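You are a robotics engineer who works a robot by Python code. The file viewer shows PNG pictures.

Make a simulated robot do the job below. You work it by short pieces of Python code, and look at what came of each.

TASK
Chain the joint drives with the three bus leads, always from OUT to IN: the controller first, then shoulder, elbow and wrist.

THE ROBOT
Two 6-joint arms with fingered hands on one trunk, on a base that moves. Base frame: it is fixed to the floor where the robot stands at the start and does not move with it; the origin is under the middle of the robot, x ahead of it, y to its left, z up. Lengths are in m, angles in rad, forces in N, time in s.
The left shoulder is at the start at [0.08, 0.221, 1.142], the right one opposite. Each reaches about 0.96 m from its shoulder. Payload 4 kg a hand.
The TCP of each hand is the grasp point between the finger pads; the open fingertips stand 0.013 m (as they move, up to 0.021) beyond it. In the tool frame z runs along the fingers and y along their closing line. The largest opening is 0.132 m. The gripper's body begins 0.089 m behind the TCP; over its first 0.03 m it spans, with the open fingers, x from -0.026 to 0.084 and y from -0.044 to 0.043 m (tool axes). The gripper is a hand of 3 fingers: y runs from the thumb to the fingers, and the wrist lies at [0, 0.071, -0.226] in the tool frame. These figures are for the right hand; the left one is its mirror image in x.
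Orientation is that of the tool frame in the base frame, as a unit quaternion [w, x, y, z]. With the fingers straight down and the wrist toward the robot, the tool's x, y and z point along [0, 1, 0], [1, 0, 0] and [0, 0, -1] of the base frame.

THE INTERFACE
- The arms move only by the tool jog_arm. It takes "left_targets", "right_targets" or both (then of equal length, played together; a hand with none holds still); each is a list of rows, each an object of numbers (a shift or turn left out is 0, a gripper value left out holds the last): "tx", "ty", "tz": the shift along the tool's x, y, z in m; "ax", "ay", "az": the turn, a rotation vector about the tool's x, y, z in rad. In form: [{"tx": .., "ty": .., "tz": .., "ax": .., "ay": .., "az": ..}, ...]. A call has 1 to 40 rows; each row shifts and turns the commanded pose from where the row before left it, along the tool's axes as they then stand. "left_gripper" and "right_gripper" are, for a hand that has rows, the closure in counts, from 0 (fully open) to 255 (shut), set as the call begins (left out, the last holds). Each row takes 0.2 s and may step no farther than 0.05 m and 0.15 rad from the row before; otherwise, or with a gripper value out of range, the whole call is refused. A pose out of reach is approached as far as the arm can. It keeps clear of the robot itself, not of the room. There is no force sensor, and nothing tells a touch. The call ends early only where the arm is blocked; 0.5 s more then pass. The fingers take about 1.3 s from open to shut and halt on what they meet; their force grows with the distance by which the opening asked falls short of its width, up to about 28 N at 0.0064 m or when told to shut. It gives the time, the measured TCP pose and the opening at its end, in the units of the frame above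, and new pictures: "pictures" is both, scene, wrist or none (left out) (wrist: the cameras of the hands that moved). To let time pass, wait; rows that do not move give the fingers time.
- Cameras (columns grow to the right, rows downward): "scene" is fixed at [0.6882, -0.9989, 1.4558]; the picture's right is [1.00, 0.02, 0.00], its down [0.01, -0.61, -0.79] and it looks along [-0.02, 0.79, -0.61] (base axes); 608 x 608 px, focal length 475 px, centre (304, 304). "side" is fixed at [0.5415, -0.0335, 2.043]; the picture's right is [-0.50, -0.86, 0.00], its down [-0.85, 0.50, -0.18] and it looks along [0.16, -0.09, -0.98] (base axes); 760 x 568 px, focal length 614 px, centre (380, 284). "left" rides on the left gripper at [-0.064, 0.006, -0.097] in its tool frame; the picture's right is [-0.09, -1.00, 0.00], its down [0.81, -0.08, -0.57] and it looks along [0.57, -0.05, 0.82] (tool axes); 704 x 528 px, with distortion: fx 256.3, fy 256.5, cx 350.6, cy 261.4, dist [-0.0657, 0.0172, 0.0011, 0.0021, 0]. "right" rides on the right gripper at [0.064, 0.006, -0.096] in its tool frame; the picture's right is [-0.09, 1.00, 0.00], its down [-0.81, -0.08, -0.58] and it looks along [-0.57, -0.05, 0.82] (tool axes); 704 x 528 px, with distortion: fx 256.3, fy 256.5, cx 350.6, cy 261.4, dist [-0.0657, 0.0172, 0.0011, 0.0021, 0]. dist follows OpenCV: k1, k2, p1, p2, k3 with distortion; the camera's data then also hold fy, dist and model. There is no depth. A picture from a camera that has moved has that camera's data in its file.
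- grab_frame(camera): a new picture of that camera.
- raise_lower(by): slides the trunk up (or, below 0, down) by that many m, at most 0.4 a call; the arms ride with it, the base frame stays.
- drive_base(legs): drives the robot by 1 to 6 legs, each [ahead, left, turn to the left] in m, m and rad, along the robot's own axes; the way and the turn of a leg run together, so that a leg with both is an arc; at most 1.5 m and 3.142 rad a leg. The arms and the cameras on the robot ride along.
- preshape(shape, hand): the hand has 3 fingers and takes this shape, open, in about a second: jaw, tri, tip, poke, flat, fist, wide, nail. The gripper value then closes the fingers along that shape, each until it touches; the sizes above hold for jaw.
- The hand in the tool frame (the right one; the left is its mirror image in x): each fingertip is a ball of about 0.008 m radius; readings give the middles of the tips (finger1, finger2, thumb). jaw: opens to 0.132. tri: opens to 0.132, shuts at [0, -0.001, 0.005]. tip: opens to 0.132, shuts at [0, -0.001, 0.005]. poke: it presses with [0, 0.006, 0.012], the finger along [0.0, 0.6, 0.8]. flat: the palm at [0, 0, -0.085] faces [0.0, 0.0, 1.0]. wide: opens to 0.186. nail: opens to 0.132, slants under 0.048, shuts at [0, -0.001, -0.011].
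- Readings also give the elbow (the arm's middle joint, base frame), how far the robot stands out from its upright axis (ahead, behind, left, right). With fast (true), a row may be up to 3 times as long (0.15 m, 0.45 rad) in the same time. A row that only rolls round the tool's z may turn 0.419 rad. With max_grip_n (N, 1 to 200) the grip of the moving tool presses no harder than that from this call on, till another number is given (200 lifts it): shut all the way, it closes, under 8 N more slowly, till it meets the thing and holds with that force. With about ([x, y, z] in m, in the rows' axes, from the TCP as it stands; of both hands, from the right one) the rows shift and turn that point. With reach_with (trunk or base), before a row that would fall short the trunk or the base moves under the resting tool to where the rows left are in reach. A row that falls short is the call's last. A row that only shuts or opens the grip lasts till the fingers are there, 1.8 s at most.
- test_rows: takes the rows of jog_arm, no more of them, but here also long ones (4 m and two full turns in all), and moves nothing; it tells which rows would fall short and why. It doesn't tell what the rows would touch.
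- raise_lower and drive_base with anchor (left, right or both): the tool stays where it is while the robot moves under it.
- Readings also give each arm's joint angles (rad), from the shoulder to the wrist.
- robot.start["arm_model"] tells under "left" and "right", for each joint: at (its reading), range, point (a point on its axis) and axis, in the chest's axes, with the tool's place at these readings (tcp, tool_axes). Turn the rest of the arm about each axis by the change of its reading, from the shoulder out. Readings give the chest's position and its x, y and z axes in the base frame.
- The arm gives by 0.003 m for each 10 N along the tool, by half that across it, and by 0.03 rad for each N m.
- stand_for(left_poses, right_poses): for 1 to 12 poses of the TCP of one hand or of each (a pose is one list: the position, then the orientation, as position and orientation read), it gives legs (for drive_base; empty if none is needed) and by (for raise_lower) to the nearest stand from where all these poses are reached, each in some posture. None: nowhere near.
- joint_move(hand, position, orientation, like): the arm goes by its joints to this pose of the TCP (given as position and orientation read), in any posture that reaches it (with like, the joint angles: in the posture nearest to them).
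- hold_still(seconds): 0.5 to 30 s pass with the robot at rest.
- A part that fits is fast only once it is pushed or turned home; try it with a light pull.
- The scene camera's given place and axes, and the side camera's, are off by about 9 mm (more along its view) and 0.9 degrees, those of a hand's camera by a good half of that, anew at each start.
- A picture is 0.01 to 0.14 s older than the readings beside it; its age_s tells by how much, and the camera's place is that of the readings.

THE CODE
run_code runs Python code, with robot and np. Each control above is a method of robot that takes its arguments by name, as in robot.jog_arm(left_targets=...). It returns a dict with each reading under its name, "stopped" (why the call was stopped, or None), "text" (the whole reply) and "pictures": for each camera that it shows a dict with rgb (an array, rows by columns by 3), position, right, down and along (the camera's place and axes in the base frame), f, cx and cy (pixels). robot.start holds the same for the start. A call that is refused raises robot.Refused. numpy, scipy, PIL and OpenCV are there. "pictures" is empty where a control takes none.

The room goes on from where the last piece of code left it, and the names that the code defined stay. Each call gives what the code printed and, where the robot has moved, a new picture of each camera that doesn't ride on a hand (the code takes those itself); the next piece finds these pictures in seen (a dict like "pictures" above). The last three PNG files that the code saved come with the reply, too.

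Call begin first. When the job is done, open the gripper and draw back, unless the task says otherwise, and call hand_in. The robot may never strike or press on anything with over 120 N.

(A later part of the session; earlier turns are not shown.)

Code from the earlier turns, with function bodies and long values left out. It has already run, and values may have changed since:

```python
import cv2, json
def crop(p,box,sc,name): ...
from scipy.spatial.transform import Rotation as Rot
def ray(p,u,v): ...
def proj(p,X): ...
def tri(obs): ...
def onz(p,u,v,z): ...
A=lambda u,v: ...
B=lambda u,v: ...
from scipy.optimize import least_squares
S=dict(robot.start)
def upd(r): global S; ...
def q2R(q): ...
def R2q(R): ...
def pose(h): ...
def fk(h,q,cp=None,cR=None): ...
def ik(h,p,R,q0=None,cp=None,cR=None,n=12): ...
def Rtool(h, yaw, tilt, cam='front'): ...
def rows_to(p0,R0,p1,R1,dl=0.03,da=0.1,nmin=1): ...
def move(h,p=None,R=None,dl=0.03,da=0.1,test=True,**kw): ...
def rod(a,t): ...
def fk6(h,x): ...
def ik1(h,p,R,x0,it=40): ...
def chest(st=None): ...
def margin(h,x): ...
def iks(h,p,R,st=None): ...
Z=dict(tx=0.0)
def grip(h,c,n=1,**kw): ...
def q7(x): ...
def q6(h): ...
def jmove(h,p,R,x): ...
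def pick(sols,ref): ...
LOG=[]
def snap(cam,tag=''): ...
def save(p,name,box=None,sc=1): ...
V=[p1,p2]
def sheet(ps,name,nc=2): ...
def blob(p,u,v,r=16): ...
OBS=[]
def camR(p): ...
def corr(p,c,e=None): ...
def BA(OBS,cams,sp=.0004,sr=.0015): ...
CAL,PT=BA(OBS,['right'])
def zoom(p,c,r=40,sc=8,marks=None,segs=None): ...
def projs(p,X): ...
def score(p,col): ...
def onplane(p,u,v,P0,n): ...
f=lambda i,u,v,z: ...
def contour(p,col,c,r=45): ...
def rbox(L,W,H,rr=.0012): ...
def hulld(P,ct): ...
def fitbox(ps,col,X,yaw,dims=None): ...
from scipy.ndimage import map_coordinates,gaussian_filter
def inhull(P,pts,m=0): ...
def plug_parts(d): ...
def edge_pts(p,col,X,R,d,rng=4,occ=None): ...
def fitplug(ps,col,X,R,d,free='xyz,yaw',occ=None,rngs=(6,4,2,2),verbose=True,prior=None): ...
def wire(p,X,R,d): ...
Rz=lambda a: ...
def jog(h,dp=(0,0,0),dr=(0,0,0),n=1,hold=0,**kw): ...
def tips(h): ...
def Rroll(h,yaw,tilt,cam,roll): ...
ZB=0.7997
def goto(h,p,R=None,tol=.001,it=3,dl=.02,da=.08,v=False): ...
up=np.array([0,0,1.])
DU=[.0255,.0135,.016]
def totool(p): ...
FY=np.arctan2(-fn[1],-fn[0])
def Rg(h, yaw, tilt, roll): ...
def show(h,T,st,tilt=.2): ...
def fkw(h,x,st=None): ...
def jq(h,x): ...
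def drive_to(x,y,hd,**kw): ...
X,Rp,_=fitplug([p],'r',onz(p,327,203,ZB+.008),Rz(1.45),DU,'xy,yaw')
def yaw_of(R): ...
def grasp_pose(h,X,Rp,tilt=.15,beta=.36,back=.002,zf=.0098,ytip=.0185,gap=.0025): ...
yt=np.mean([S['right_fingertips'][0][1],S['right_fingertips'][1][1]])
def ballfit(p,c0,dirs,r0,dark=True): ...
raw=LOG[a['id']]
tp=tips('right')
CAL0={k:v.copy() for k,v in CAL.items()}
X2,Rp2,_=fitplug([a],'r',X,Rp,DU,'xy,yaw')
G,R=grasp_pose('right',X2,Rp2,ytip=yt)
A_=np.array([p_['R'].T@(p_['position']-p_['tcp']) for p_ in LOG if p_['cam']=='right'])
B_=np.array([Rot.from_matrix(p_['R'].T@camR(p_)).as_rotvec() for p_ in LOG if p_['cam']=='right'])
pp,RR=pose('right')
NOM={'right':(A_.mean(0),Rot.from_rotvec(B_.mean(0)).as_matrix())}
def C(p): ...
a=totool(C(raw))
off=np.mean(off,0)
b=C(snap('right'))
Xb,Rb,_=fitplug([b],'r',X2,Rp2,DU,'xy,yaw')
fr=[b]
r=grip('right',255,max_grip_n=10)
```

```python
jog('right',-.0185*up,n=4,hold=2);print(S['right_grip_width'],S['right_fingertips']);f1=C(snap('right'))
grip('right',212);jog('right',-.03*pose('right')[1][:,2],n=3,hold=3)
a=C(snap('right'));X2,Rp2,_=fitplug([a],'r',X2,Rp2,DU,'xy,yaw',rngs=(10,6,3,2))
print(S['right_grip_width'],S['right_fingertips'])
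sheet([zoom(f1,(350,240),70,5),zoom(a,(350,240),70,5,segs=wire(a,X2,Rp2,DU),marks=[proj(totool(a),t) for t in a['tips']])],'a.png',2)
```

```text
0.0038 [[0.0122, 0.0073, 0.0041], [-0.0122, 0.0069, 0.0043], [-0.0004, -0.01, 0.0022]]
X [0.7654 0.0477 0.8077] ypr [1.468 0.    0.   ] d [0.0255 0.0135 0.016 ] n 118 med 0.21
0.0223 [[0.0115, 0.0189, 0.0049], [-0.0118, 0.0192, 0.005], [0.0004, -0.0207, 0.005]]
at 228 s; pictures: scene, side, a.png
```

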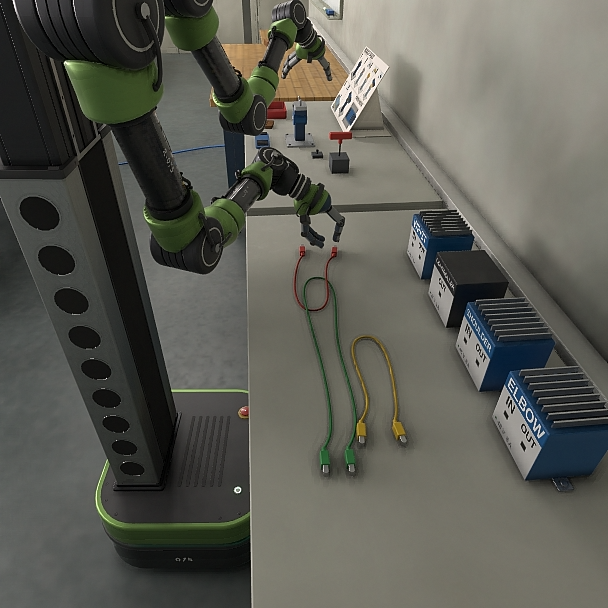

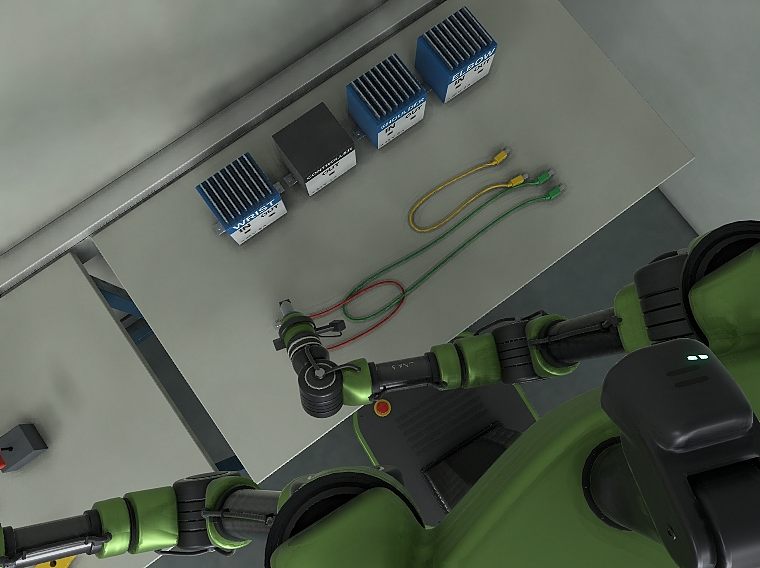

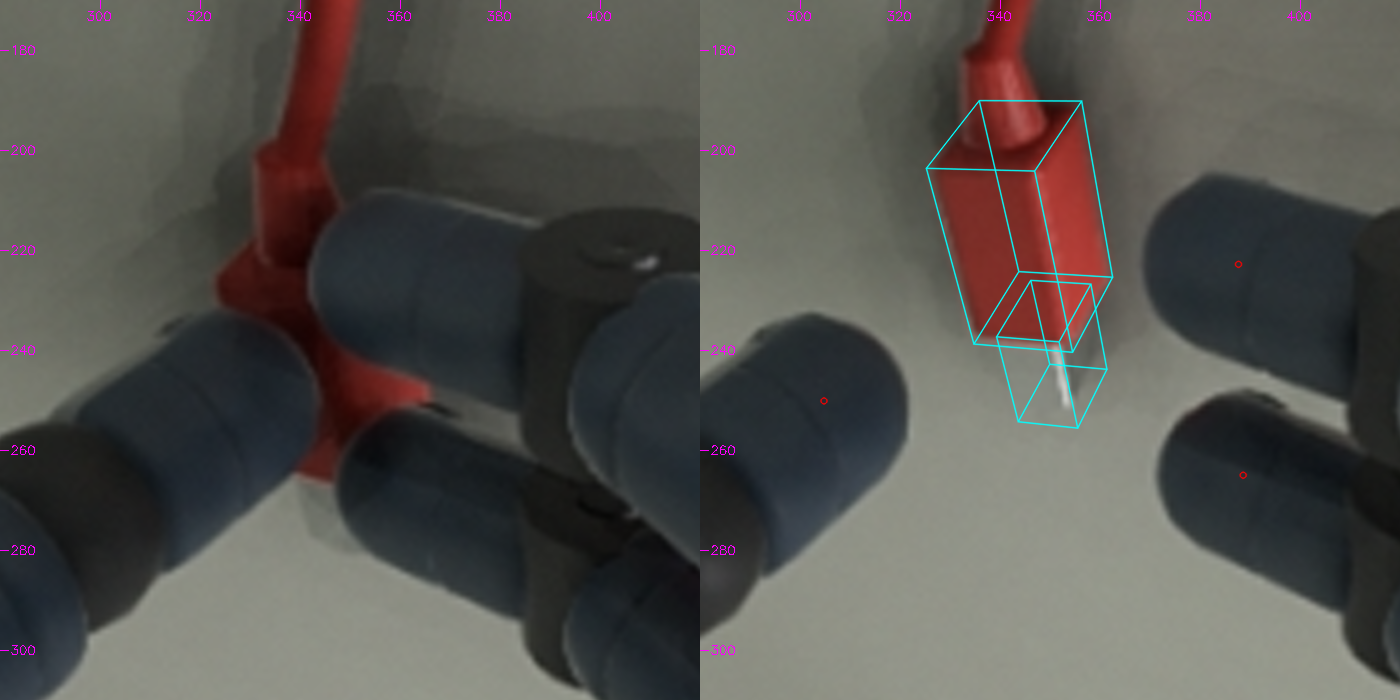

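```python
grip('right',220);print(S['right_grip_width'],S['right_fingertips'])
yt=np.mean([S['right_fingertips'][0][1],S['right_fingertips'][1][1]])
def tipsin(b,X,R): return ((b['tips']@b['R'].T+b['tcp'])-X)@R*1000
G,R=grasp_pose('right',X2,Rp2,tilt=.12,beta=.33,back=.0015,zf=.0075,ytip=yt,gap=.001)
goto('right',G-.025*R[:,2],R,dl=.008);goto('right',G-.008*R[:,2]+.002*R[:,1],R,dl=.008)
goto('right',G,R,dl=.003,it=1,v=True)
b=C(snap('right'));Xb,Rb,_=fitplug([b],'r',X2,Rp2,DU,'xy,yaw');print(tipsin(b,Xb,Rb))
sheet([zoom(b,(350,240),70,5,segs=wire(b,Xb,Rb,DU),marks=[proj(totool(b),t) for t in b['tips']])],'a.png',1)
```

```text
0.0156 [[0.0117, 0.0159, 0.0056], [-0.0129, 0.0173, 0.0053], [-0.0001, -0.0182, 0.0042]]
right at [0.7617 0.0457 0.8205] err [-0.0019 -0.0001  0.0018] q [-1.152, 0.206, 0.0, 1.408, -0.984, -1.25, -1.689]
X [0.7659 0.0478 0.8077] ypr [1.4816 0.     0.    ] d [0.0255 0.0135 0.016 ] n 142 med 0.29
[[-13.3113  16.7013   1.115 ]
 [ 11.8806  17.8723   3.3125]
 [ -1.3817 -15.7168  14.3211]]
at 234 s; pictures: scene, side, a.png
```

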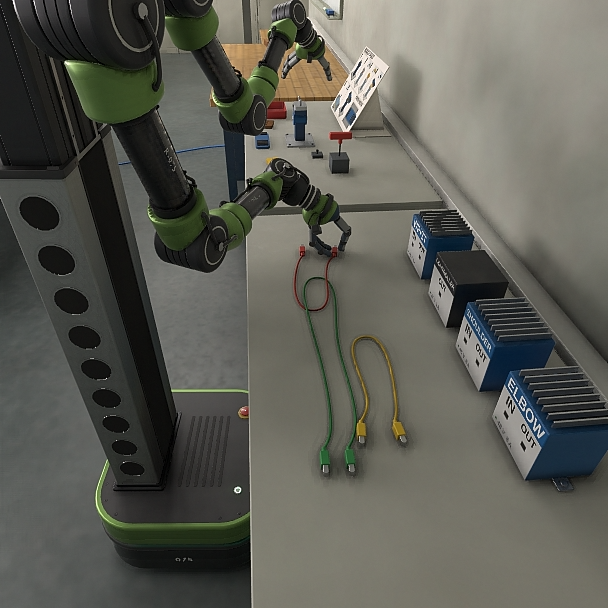

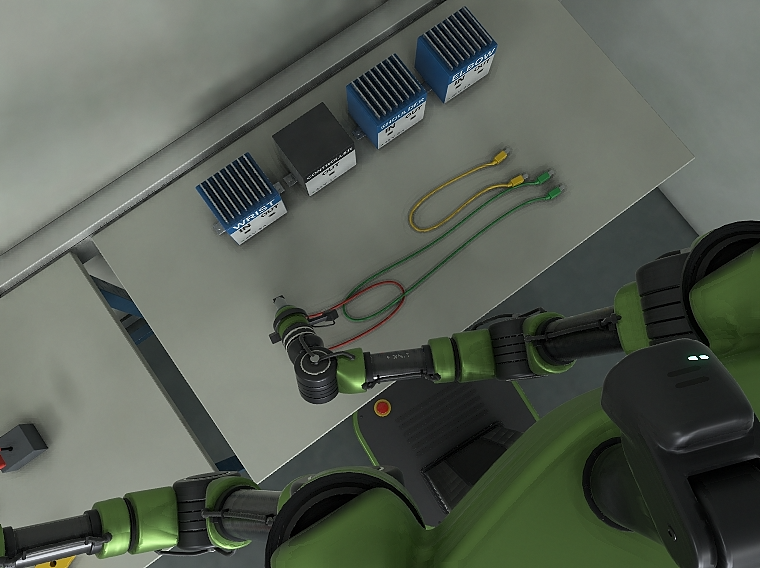

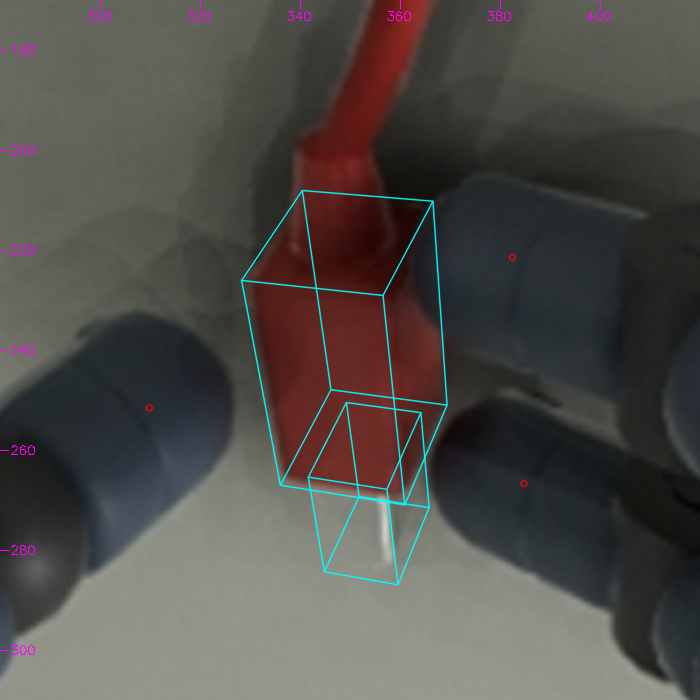

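```python
fr=[b]
jog('right',-.001*up,hold=1)
r=grip('right',255,max_grip_n=10);print(S['right_grip_width'],S['right_fingertips']);fr.append(C(snap('right')))
jog('right',.02*up,n=4,hold=4);print(S['right_grip_width'],S['right_fingertips']);fr.append(C(snap('right')))
sheet([zoom(b,(350,240),60,4) for b in fr],'a.png',3)
```

```text
0.0114 [[0.0119, 0.0143, 0.0054], [-0.0119, 0.0137, 0.005], [-0.0003, -0.014, 0.0036]]
0.0117 [[0.0119, 0.0143, 0.0054], [-0.0119, 0.0137, 0.005], [-0.0003, -0.014, 0.0036]]
at 238 s; pictures: scene, side, a.png
```

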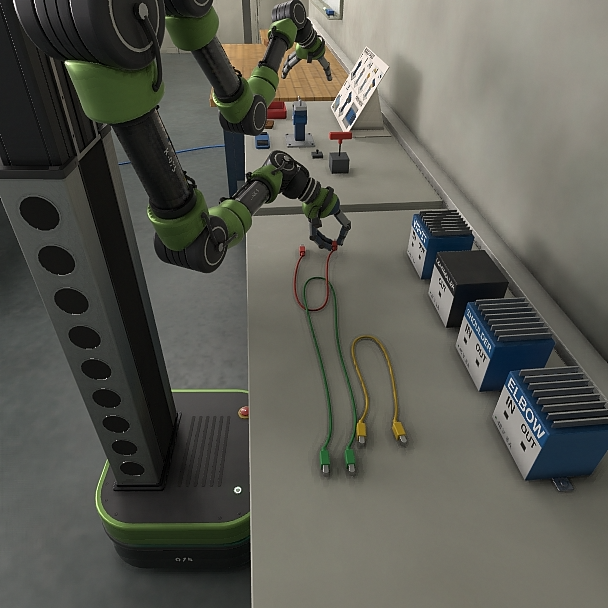

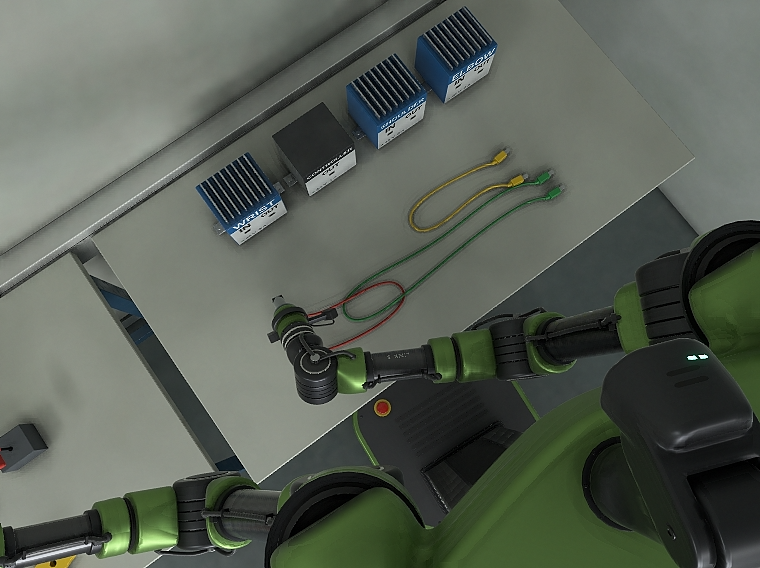

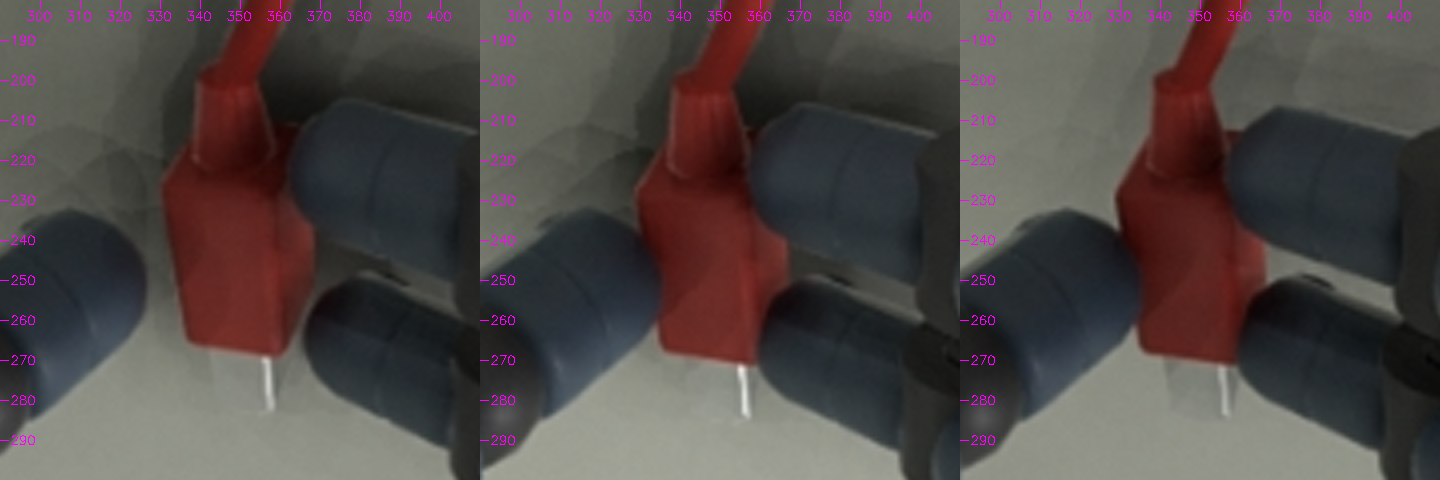

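```python
def finger_occ(p):
    # image hulls of the distal finger parts
    pt=p if np.linalg.norm(p['position'])<.2 else totool(p);out=[]
    u=np.random.RandomState(0).randn(150,3);u/=np.linalg.norm(u,axis=1)[:,None]
    for t in p['tips']:
        sg=np.sign(t[1]) if abs(t[0])>.006 and False else (1 if abs(t[0])>.006 else -1)
        back=t+np.array([0,sg*.02,-.012 if sg>0 else -.025])
        out.append(projs(pt,np.vstack([t+u*.0082,back+u*.009])))
    return out
b=fr[1];Xb,Rb,_=fitplug([b],'r',Xb,Rb,DU,'xy,yaw',occ=[finger_occ(b)])
Xt=b['R'].T@(Xb-b['tcp']);Rt=b['R'].T@Rb;print('in hand',Xt,Rt)
print(tipsin(b,Xb,Rb))
# plug frame when flat at the socket: x along the socket axis, rolled +90 deg (right hand)
def tool_for(h,tipP,Xt,Rt,yaw=None,roll=np.pi/2,pitch=0):
    Rp=Rz(FY if yaw is None else yaw)@rod([0,1,0],pitch)@rod([1,0,0],roll if h=='right' else -roll)
    R=Rp@Rt.T;nose=Xt+Rt[:,0]*(DU[0]/2+.0145)
    return np.array(tipP)-R@nose,R
fd=np.array([np.cos(FY),np.sin(FY),0]);fl=np.cross(up,fd)
Pi,Ri=tool_for('right',PT['cOUT']-.04*fd,Xt,Rt);print(Pi,Ri,'knuckle bottom',(Pi+Ri@[0,-.045,-.042])[2]-.011-ZB,iks('right',Pi,Ri))
def slerp(R0,R1,f): return R0@Rot.from_rotvec(f*Rot.from_matrix(R0.T@R1).as_rotvec()).as_matrix()
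p0,R0=pose('right')
goto('right',[.78,.0,.89],R0,it=1)
goto('right',[.83,-.12,.90],slerp(R0,Ri,.55),it=1,v=True)
goto('right',Pi+.04*up-.03*fd,Ri,it=1,v=True);print(S['right_grip_width'])
b=C(snap('right'));save(b,'a.png',sc=2)
```

```text
X [0.7658 0.0479 0.8077] ypr [1.4694 0.     0.    ] d [0.0255 0.0135 0.016 ] n 68 med 0.22
in hand [-0.0008  0.0006  0.0117] [[-0.9927 -0.0391 -0.114 ]
 [-0.0004  0.947  -0.3213]
 [ 0.1205 -0.3189 -0.9401]]
[[-13.3584  14.4681   0.0324]
 [ 10.2203  14.9583   3.3134]
 [ -1.452  -11.2804  12.2073]]
[ 0.9156 -0.1979  0.8467] [[-0.9992 -0.0348  0.0193]
 [ 0.0071  0.3194  0.9476]
 [-0.0391  0.947  -0.3189]] knuckle bottom 0.006763215170989212 [array([ 0.0231,  0.2361,  1.2973,  0.5505, -1.5025, -1.6039]), array([ 0.023 ,  0.2362,  1.2971, -2.5911,  1.5024,  1.5377])]
right at [ 0.8284 -0.1212  0.9022] err [-0.0016 -0.0012  0.0022] q [-0.428, 0.049, 0.0, 1.911, -0.063, -1.546, -1.742]
right at [ 0.887  -0.2011  0.8854] err [ 0.0012  0.     -0.0013] q [0.03, 0.143, 0.0, 1.532, 0.552, -1.627, -1.538]
0.0108
at 245 s; pictures: scene, side, a.png
```

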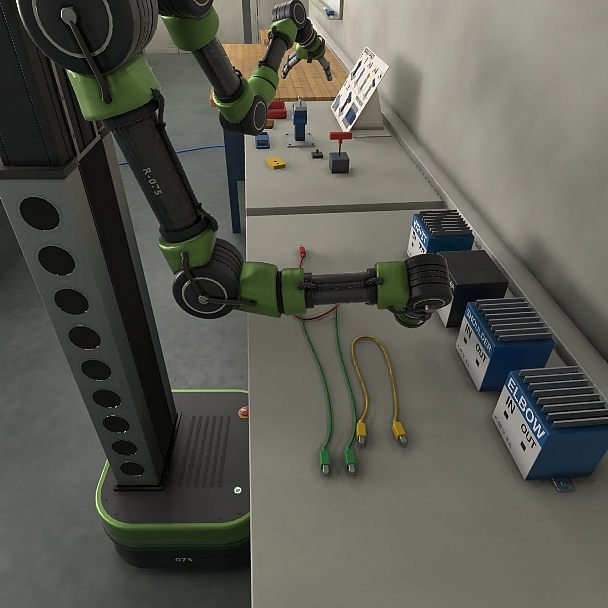

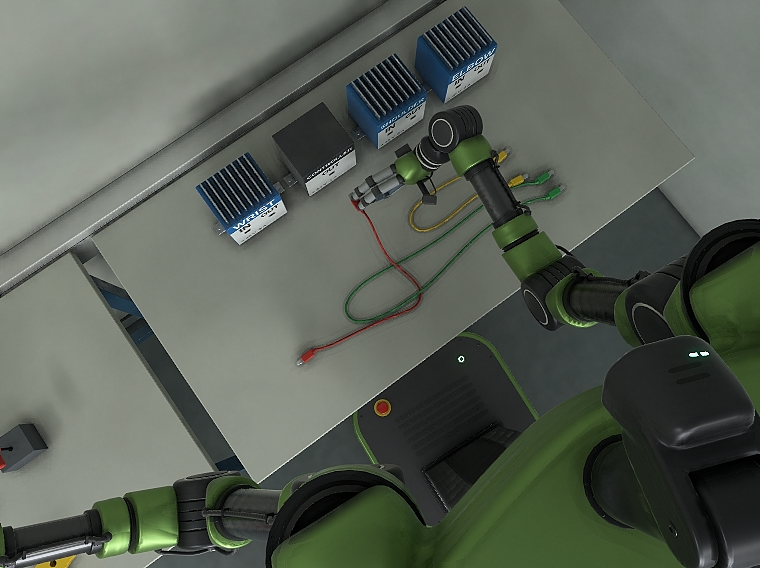

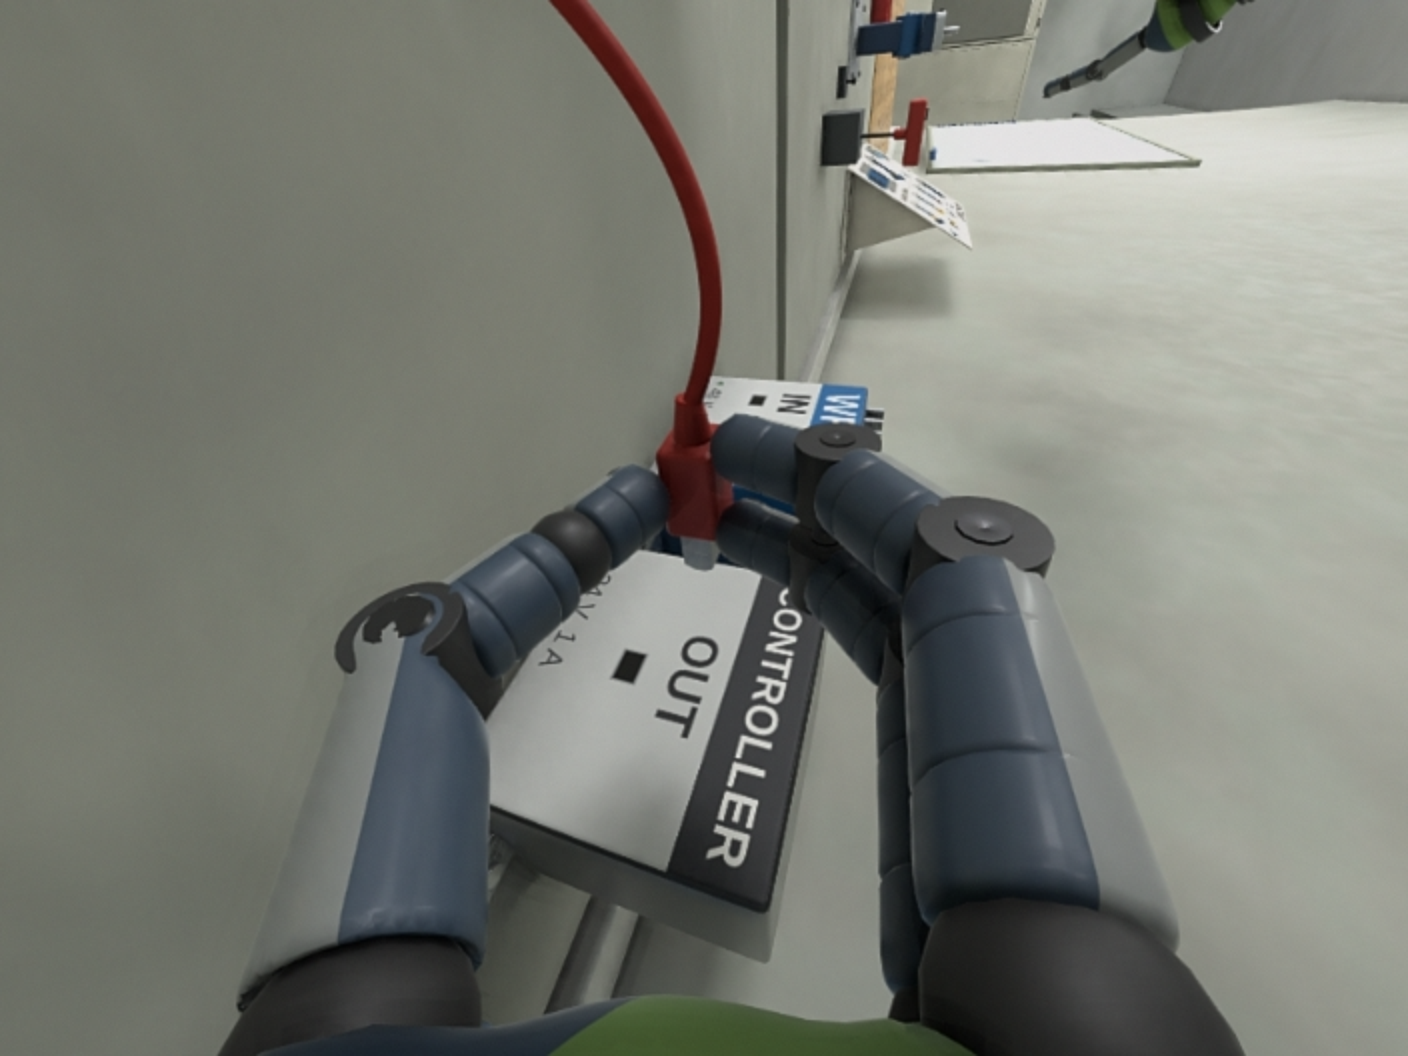

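```python
UN={'w':(PT['wIN']+PT['wOUT'])/2,'c':PT['cOUT'].copy(),'s':(PT['sIN']+PT['sOUT'])/2,'e':(PT['eIN']+PT['eOUT'])/2}
def envd(P):
    d=P[:,2]-ZB
    for k,c in UN.items():
        L=(P-c)@np.c_[fd,fl,up];L[:,2]=P[:,2]-ZB
        top=.118 if k=='c' else .138
        q=np.abs(L-[.055,0,top/2])-[.055,.061,top/2]
        d=np.minimum(d,np.linalg.norm(np.maximum(q,0),axis=1)+np.minimum(q.max(1),0))
    return np.minimum(d,.17-(P-UN['c'])@fd)
def hand_sph(h,p,R,yt=.0145):
    s_=1 if h=='right' else -1;yk=.040+yt*.35
    L=[(0,-yt,.004,.009),(.012,yt,.005,.009),(-.012,yt,.005,.009),(0,-(yt+yk)/2,-.019,.011),(.012,(yt+yk)/2+.004,-.012,.011),(-.012,(yt+yk)/2+.004,-.012,.011),
       (0,-yk,-.042,.012),(.012,yk+.004,-.04,.012),(-.012,yk+.004,-.04,.012),(0,-.04,-.068,.012),(.012,.04,-.068,.012),(-.012,.04,-.068,.012),
       (0,.018,-.11,.029),(0,-.018,-.11,.029),(.069*s_,.006,-.104,.02),(0,.02,-.16,.036),(0,.071,-.226,.055)]
    L=np.array(L);return L[:,:3]@R.T+p,L[:,3]
def arm_sph(h,x,st=None,yt=.0145):
    p,R,P=fkw(h,x,st);A,r=hand_sph(h,p,R,yt);ex=[P[2]+(P[4]-P[2])*f for f in(0,.3,.6,1)]+[P[1]+(P[2]-P[1])*.6]
    return np.vstack([A,ex]),np.r_[r,.08,.055,.05,.065,.06]
def pair(A,B): return (np.linalg.norm(A[0][:,None]-B[0][None],axis=2)-A[1][:,None]-B[1][None]).min()
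camL=LOG[[p_['cam'] for p_ in LOG].index('left')]
NOM['left']=(NOM['right'][0]*[-1,1,1],camL['R'].T@camR(camL));CAL['left']=np.zeros(6);print(camL['R'].T@(camL['position']-camL['tcp']))
def find_obs(h,sock,other,want,st=None,n=2500,seed=0,ref=(0,.4,1.4,.4,-1.2,1.5)):
    rs=np.random.RandomState(seed);c,Rc=NOM[h];cp,cR=chest(st);best=[];want=np.array(want)/np.linalg.norm(want)
    for i in range(n):
        v=want+rs.randn(3)*.12;v/=np.linalg.norm(v);vw=v[0]*fd+v[1]*fl+v[2]*up;D=rs.uniform(.13,.24)
        R=Rroll(h,rs.uniform(-1.6,1.6),rs.uniform(0,1.6),'front',rs.uniform(-.6,.6));cam=sock+vw*D;p=cam-R@c
        t=(R@Rc).T@(-vw)
        if t[2]<.1 or abs(t[0]/t[2])>.8 or not(-.8<t[1]/t[2]<-.3): continue
        A=hand_sph(h,p,R,.003)
        if (envd(A[0])-A[1]).min()<.025 or min(pair(A,o) for o in other)<.03: continue
        x=ik1(h,cR.T@(p-cp),cR.T@R,ref)
        if x is None or margin(h,x)<.2 or x[4]>-.35: continue
        A=arm_sph(h,x,st,.003)
        if (envd(A[0])-A[1]).min()<.025 or min(pair(A,o) for o in other)<.03: continue
        best.append((D*t[2]**.5+.15*np.linalg.norm(v-want),D,v,p,R,x))
    best.sort(key=lambda b:b[0]);return best
xr=pick(iks('right',Pi+.045*fd,Ri),q6('right'));A=arm_sph('right',xr);print('right clearances',(envd(A[0])-A[1]).round(3))
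oth=[A,arm_sph('right',q6('right')),arm_sph('right',pick(iks('right',Pi,Ri),q6('right')))]
ob=find_obs('left',PT['cOUT'],oth,[-.4,.35,.85],n=6000);print(len(ob))
for o in ob[:5]:print(round(o[1],3),o[2],o[3],o[5].round(2))
```

```text
[-0.0635  0.0057 -0.0955]
right clearances [0.015 0.027 0.003 0.014 0.027 0.003 0.006 0.029 0.006 0.019 0.033 0.009 0.011 0.009 0.063 0.008 0.016 0.179 0.182 0.151 0.006 0.332]
103
0.157 [-0.3966  0.223   0.8905] [ 0.9322 -0.0941  0.8833] [-0.38  0.09  1.78  0.2  -1.53  1.22]
0.161 [-0.428   0.4776  0.7673] [ 0.9063 -0.0985  0.8515] [-0.26 -0.02  1.8   0.56 -1.28  1.38]
0.179 [-0.3138  0.3667  0.8758] [ 0.9018 -0.0954  0.8883] [-0.29  0.09  1.84  0.46 -1.58  1.54]
0.171 [-0.3935  0.4719  0.789 ] [ 0.9174 -0.0932  0.8636] [-0.17  0.02  1.77  0.68 -1.5   1.03]
0.188 [-0.3472  0.3433  0.8727] [ 0.9082 -0.098   0.8938] [-0.22  0.1   1.83  0.59 -1.7   1.19]
at 245 s; pictures: none, as the robot has not moved
```

```python
def yt_of(h): return abs(S[h+'_fingertips'][0][1])
def check(h,way,verbose=True):
    o='left' if h=='right' else 'right';O=arm_sph(o,q6(o),None,yt_of(o));cp,cR=chest();x=q6(h);p0,R0=pose(h);me,mo,mm,m6=9,9,9,9
    for p1,R1 in way:
        n=int(max(np.linalg.norm(p1-p0)/.02,np.linalg.norm(Rot.from_matrix(R0.T@R1).as_rotvec())/.08))+1
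        for f in np.arange(1,n+1)/n:
            x=ik1(h,cR.T@(p0+(p1-p0)*f-cp),cR.T@slerp(R0,R1,f),x)
            if x is None: print('no ik');return False
            A=arm_sph(h,x,None,yt_of(h));me=min(me,(envd(A[0])-A[1]).min());mo=min(mo,pair(A,O));mm=min(mm,margin(h,x));m6=min(m6,abs(x[4]))
        p0,R0=np.array(p1),R1
    if verbose: print(h,'path: env %.3f other %.3f joint %.2f j6 %.2f'%(me,mo,mm,m6),x.round(2))
    return me>0 and mo>.01 and mm>0.02
def travel(h,way,force=False):
    way=[(np.array(p_,float),R_) for p_,R_ in way]
    if not check(h,way) and not force: print('NOT MOVED');return False
    for p_,R_ in way:
        if not goto(h,p_,R_,it=1,dl=.03,da=.1): return False
    return True
grip('left',235)
o=ob[0];pl,Rl=o[3],o[4];p0,R0=pose('left')
travel('left',[([.82,.2,1.03],slerp(R0,Rl,.6)),(pl+[-.03,.05,.08],Rl),(pl,Rl)])
upd(robot.hold_still(seconds=.5))
l=C(snap('left'));save(l,'a.png',sc=2)
```

```text
left path: env 0.022 other 0.034 joint 0.13 j6 1.48 [-0.38  0.09  1.78  0.2  -1.53  1.22]
at 257 s; pictures: scene, side, a.png
```

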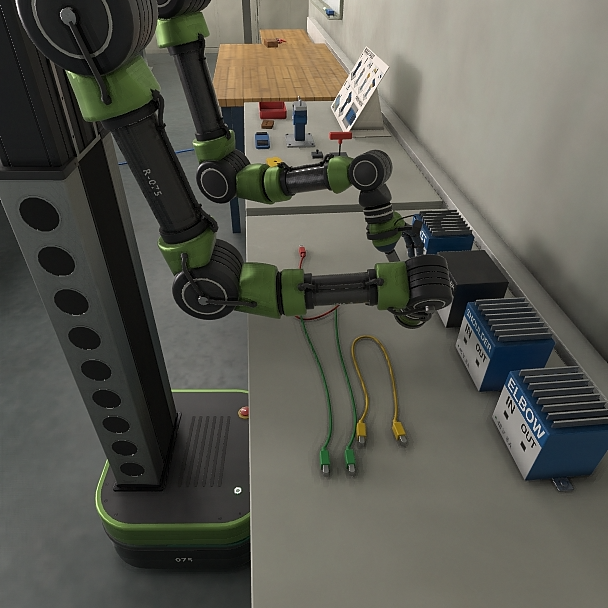

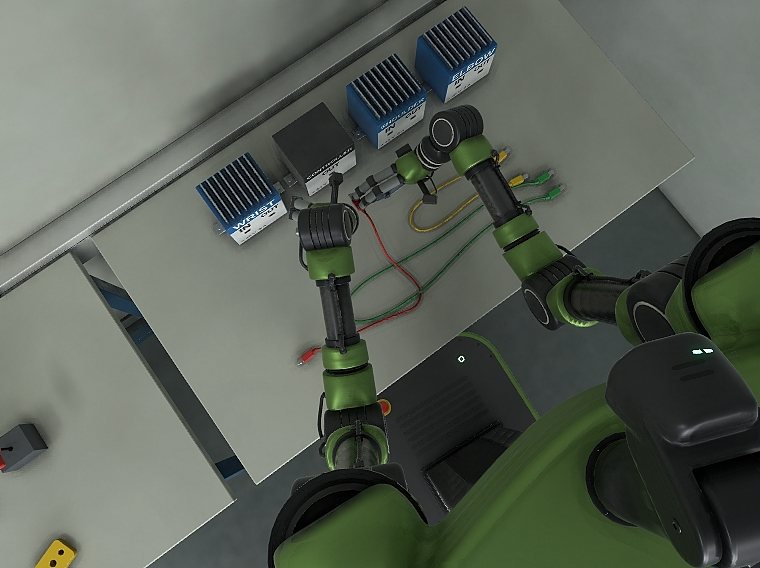

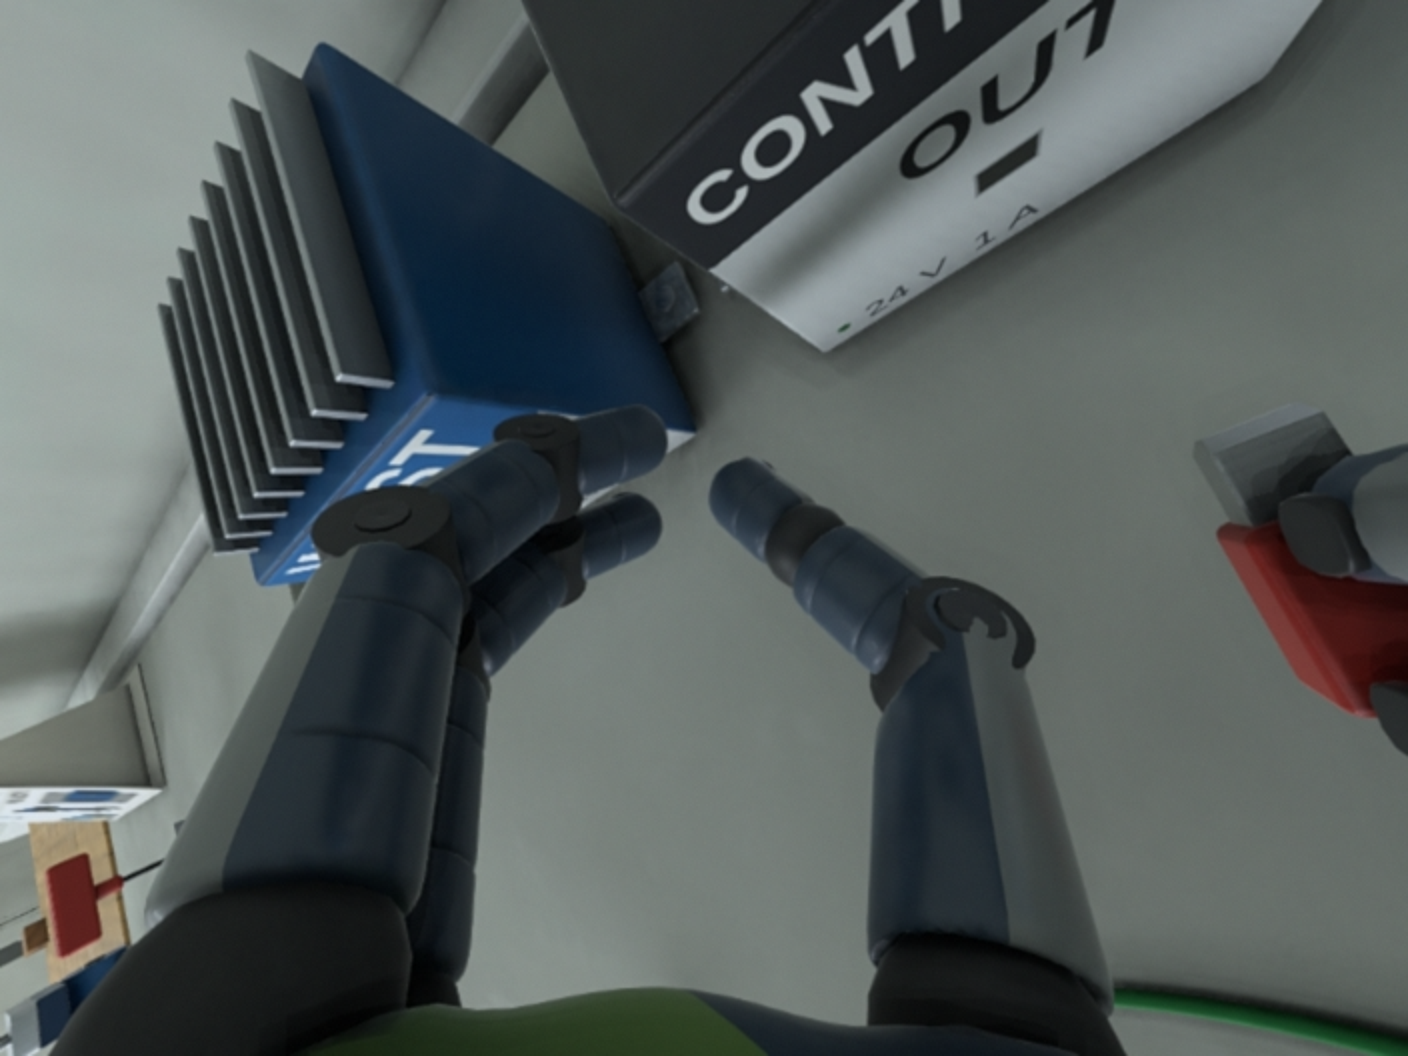

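```python
RES=.0004
gy,gz=np.meshgrid(np.arange(.068,-.068,-RES),np.arange(.066,-.048,-RES))
def face_pts(u): return UN[u]+gy[...,None]*fl+gz[...,None]*up
def rectify(p,u):
    P=face_pts(u).reshape(-1,3);Q=projs(p,P).reshape(*gy.shape,2).astype(np.float32)
    d=P-p['position'];bad=((d@p['along'])<.45*np.linalg.norm(d,axis=1)).reshape(gy.shape);Q[bad]=-99
    return cv2.remap(p['rgb'].astype(np.float32)[...,0],Q[...,0],Q[...,1],cv2.INTER_CUBIC,borderValue=0),Q
def shiftcam(p,obs):
    def f(e): 
        q=corr(p,np.zeros(6),e);return np.r_[np.ravel([(proj(q,X)-c)/.15 for X,c in obs]),e[:3]/.001,e[3:]/.003]
    return corr(p,np.zeros(6),least_squares(f,np.zeros(6),x_scale=.001).x)
REFT={}
for u,i in(('c',6),('s',4),('e',3),('w',6)):
    q=corr(V[i],CAL0['right']);q=shiftcam(q,[(PT[k],c) for p_,k,c in OBS if p_['id']==V[i]['id'] and k[0]==u and 'LED' not in k])
    REFT[u]=rectify(q,u)[0]
sheet([np.dstack([np.clip(REFT[u]*1.3,0,255).astype(np.uint8)]*3) for u in 'wcse'],'a.png',4)
def patches(u,hw=16):
    T=REFT[u];gx=cv2.Sobel(T,cv2.CV_32F,1,0);gy_=cv2.Sobel(T,cv2.CV_32F,0,1);e=cv2.cornerMinEigenVal(T,2*hw-8);out=[]
    for i in range(hw+12,T.shape[0]-hw-12,12):
        for j in range(hw+12,T.shape[1]-hw-12,12):
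            if abs(gy[i,j])<.0505 and gz[i,j]>-.036 and gz[i,j]<.057 and e[i,j]>e.max()*.02: out.append((i,j))
    return out
PAT={u:patches(u) for u in REFT};print({u:len(v) for u,v in PAT.items()})
def reg(p,u,search=(30,5,3),verbose=True,hw=16):
    q=p;T=cv2.GaussianBlur(REFT[u],(0,0),1.);FP=face_pts(u);p0=p
    for it,sr in enumerate(search):
        I,Q=rectify(q,u);I=cv2.GaussianBlur(I,(0,0),2.);Ip=np.pad(I,sr+hw);M=[]
        for i,j in PAT[u]:
            if not(8<Q[i,j,0]<696 and 8<Q[i,j,1]<520): continue
            r=cv2.matchTemplate(Ip[i:i+2*(hw+sr)+1,j:j+2*(hw+sr)+1],T[i-hw:i+hw+1,j-hw:j+hw+1],cv2.TM_CCOEFF_NORMED)
            a_,b_=np.unravel_index(r.argmax(),r.shape)
            if r[a_,b_]<(.85 if it==0 else .92) or a_ in(0,2*sr) or b_ in(0,2*sr): continue
            da=.5*(r[a_-1,b_]-r[a_+1,b_])/(r[a_-1,b_]-2*r[a_,b_]+r[a_+1,b_]);db=.5*(r[a_,b_-1]-r[a_,b_+1])/(r[a_,b_-1]-2*r[a_,b_]+r[a_,b_+1])
            M.append((FP[i,j],FP[i,j]-(a_+da-sr)*RES*up-(b_+db-sr)*RES*fl))
        M=np.array(M)
        if len(M)<4: print('reg failed',len(M));return q
        if it==0:
            D=M[:,1]-M[:,0];k=np.argmax([(np.linalg.norm(D-d_,axis=1)<.002).sum() for d_ in D]);M=M[np.linalg.norm(D-D[k],axis=1)<.003]
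        uv=projs(q,M[:,1])
        def f(e): return np.r_[((projs(corr(p0,np.zeros(6),e),M[:,0])-uv)/.4).ravel(),e[:3]/.008,e[3:]/.006]
        r=least_squares(f,np.zeros(6) if it==0 else e,x_scale=.001,loss='soft_l1');e=r.x;q=corr(p0,np.zeros(6),e)
    if verbose: print('reg',p['cam'],len(M),'med px %.2f'%(np.median(np.abs(r.fun[:-6]))*.4),(e*1000).round(1))
    if p['cam'] in NOM:
        dR=cv2.Rodrigues(e[3:])[0];q['R']=dR@p['R'];q['tcp']=q['position']+dR@(p['tcp']-p['position'])
    return q
rb=reg(b,'c');lb=reg(l,'c')
sheet([np.clip(np.dstack([rectify(q,'c')[0],REFT['c'],REFT['c']])*1.3,0,255).astype(np.uint8).repeat(2,0).repeat(2,1) for q in(rb,lb)],'b.png')
```

```text
{'c': 141, 's': 190, 'e': 200, 'w': 202}
reg right 127 med px 0.04 [ 0.6  1.9  0.6 -5.1  2.6  0.4]
reg left 87 med px 0.10 [-1.9 -1.1 -2.1 -2.2  2.   6. ]
at 257 s; pictures: a.png, b.png
```

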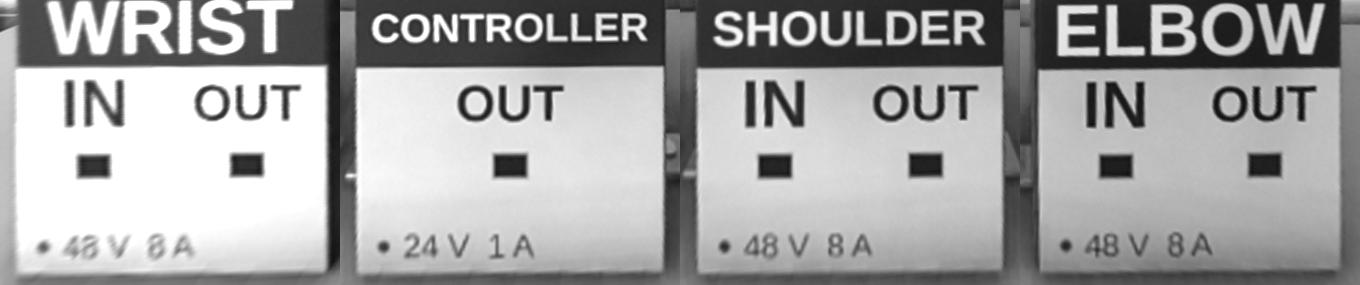

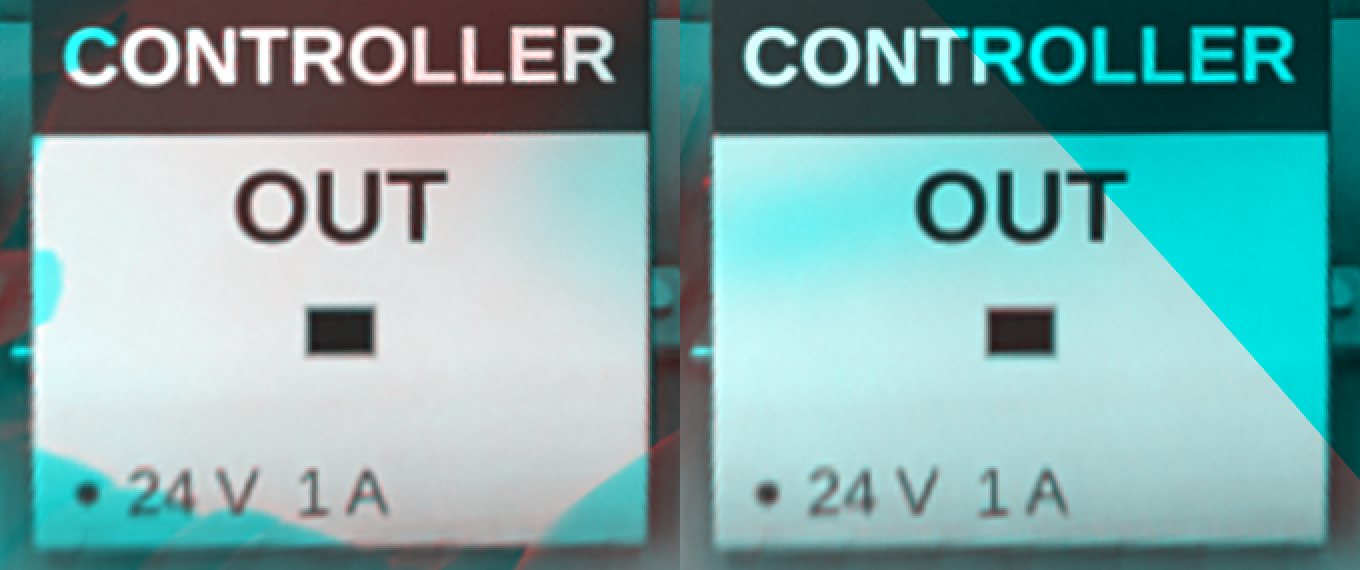

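```python
NL,NT,NW,NH,NTW=.0145,.0025,.0122,.0085,.0036
def nose_wire(p,X,R):
    L=DU[0]/2;rings=[(L,NH),(L+NL-NT,NH),(L+NL,NTW)];P=[projs(p,np.array([[x,sy*w/2,sz*NW/2] for sy,sz in((1,1),(1,-1),(-1,-1),(-1,1))])@R.T+X) for x,w in rings]
    return [(r[i],r[(i+1)%4]) for r in P for i in range(4)]+[(P[k][i],P[k+1][i]) for k in(0,1) for i in range(4)]
def pw(p,X,R): return wire(p,X,R,DU)[:12]+nose_wire(p,X,R)
def sock_wire(p,k):
    P=projs(p,[PT[k]+a_*.00675*fl+b_*.00485*up for a_,b_ in((1,1),(1,-1),(-1,-1),(-1,1))]);return [(P[i],P[(i+1)%4]) for i in range(4)]
def occ_world(r,cams):
    u=np.random.RandomState(0).randn(150,3);u/=np.linalg.norm(u,axis=1)[:,None];out=[]
    for c in cams:
        o=[]
        for t in r['tips']:
            sg=1 if abs(t[0])>.006 else -1;back=t+np.array([0,sg*.02,-.012 if sg>0 else -.025])
            W=np.vstack([t+u*.0085,back+u*.009])@r['R'].T+r['tcp']
            if c is r or (sg>0): o.append(projs(c,W))
        out.append(o)
    return out
Xp=rb['tcp']+rb['R']@Xt;Rp=rb['R']@Rt
print(Xp,Rot.from_matrix(Rp).as_euler('ZYX'))
Xf,Rf,_=fitplug([rb,lb],'r',Xp,Rp,DU,'xyz,yaw,roll,pitch',occ=occ_world(rb,[rb,lb]))
sheet([zoom(lb,(645,275),90,4,segs=pw(lb,X_,R_)) for X_,R_ in((Xp,Rp),(Xf,Rf))]+[zoom(rb,(350,245),45,8,segs=pw(rb,X_,R_)) for X_,R_ in((Xp,Rp),(Xf,Rf))],'a.png')
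```

```text
[ 0.8888 -0.1882  0.8821] [0.11   0.0042 1.5688]
X [ 0.8874 -0.1893  0.882 ] ypr [0.114  0.0117 1.5613] d [0.0255 0.0135 0.016 ] n 183 med 0.06
at 257 s; pictures: a.png
```

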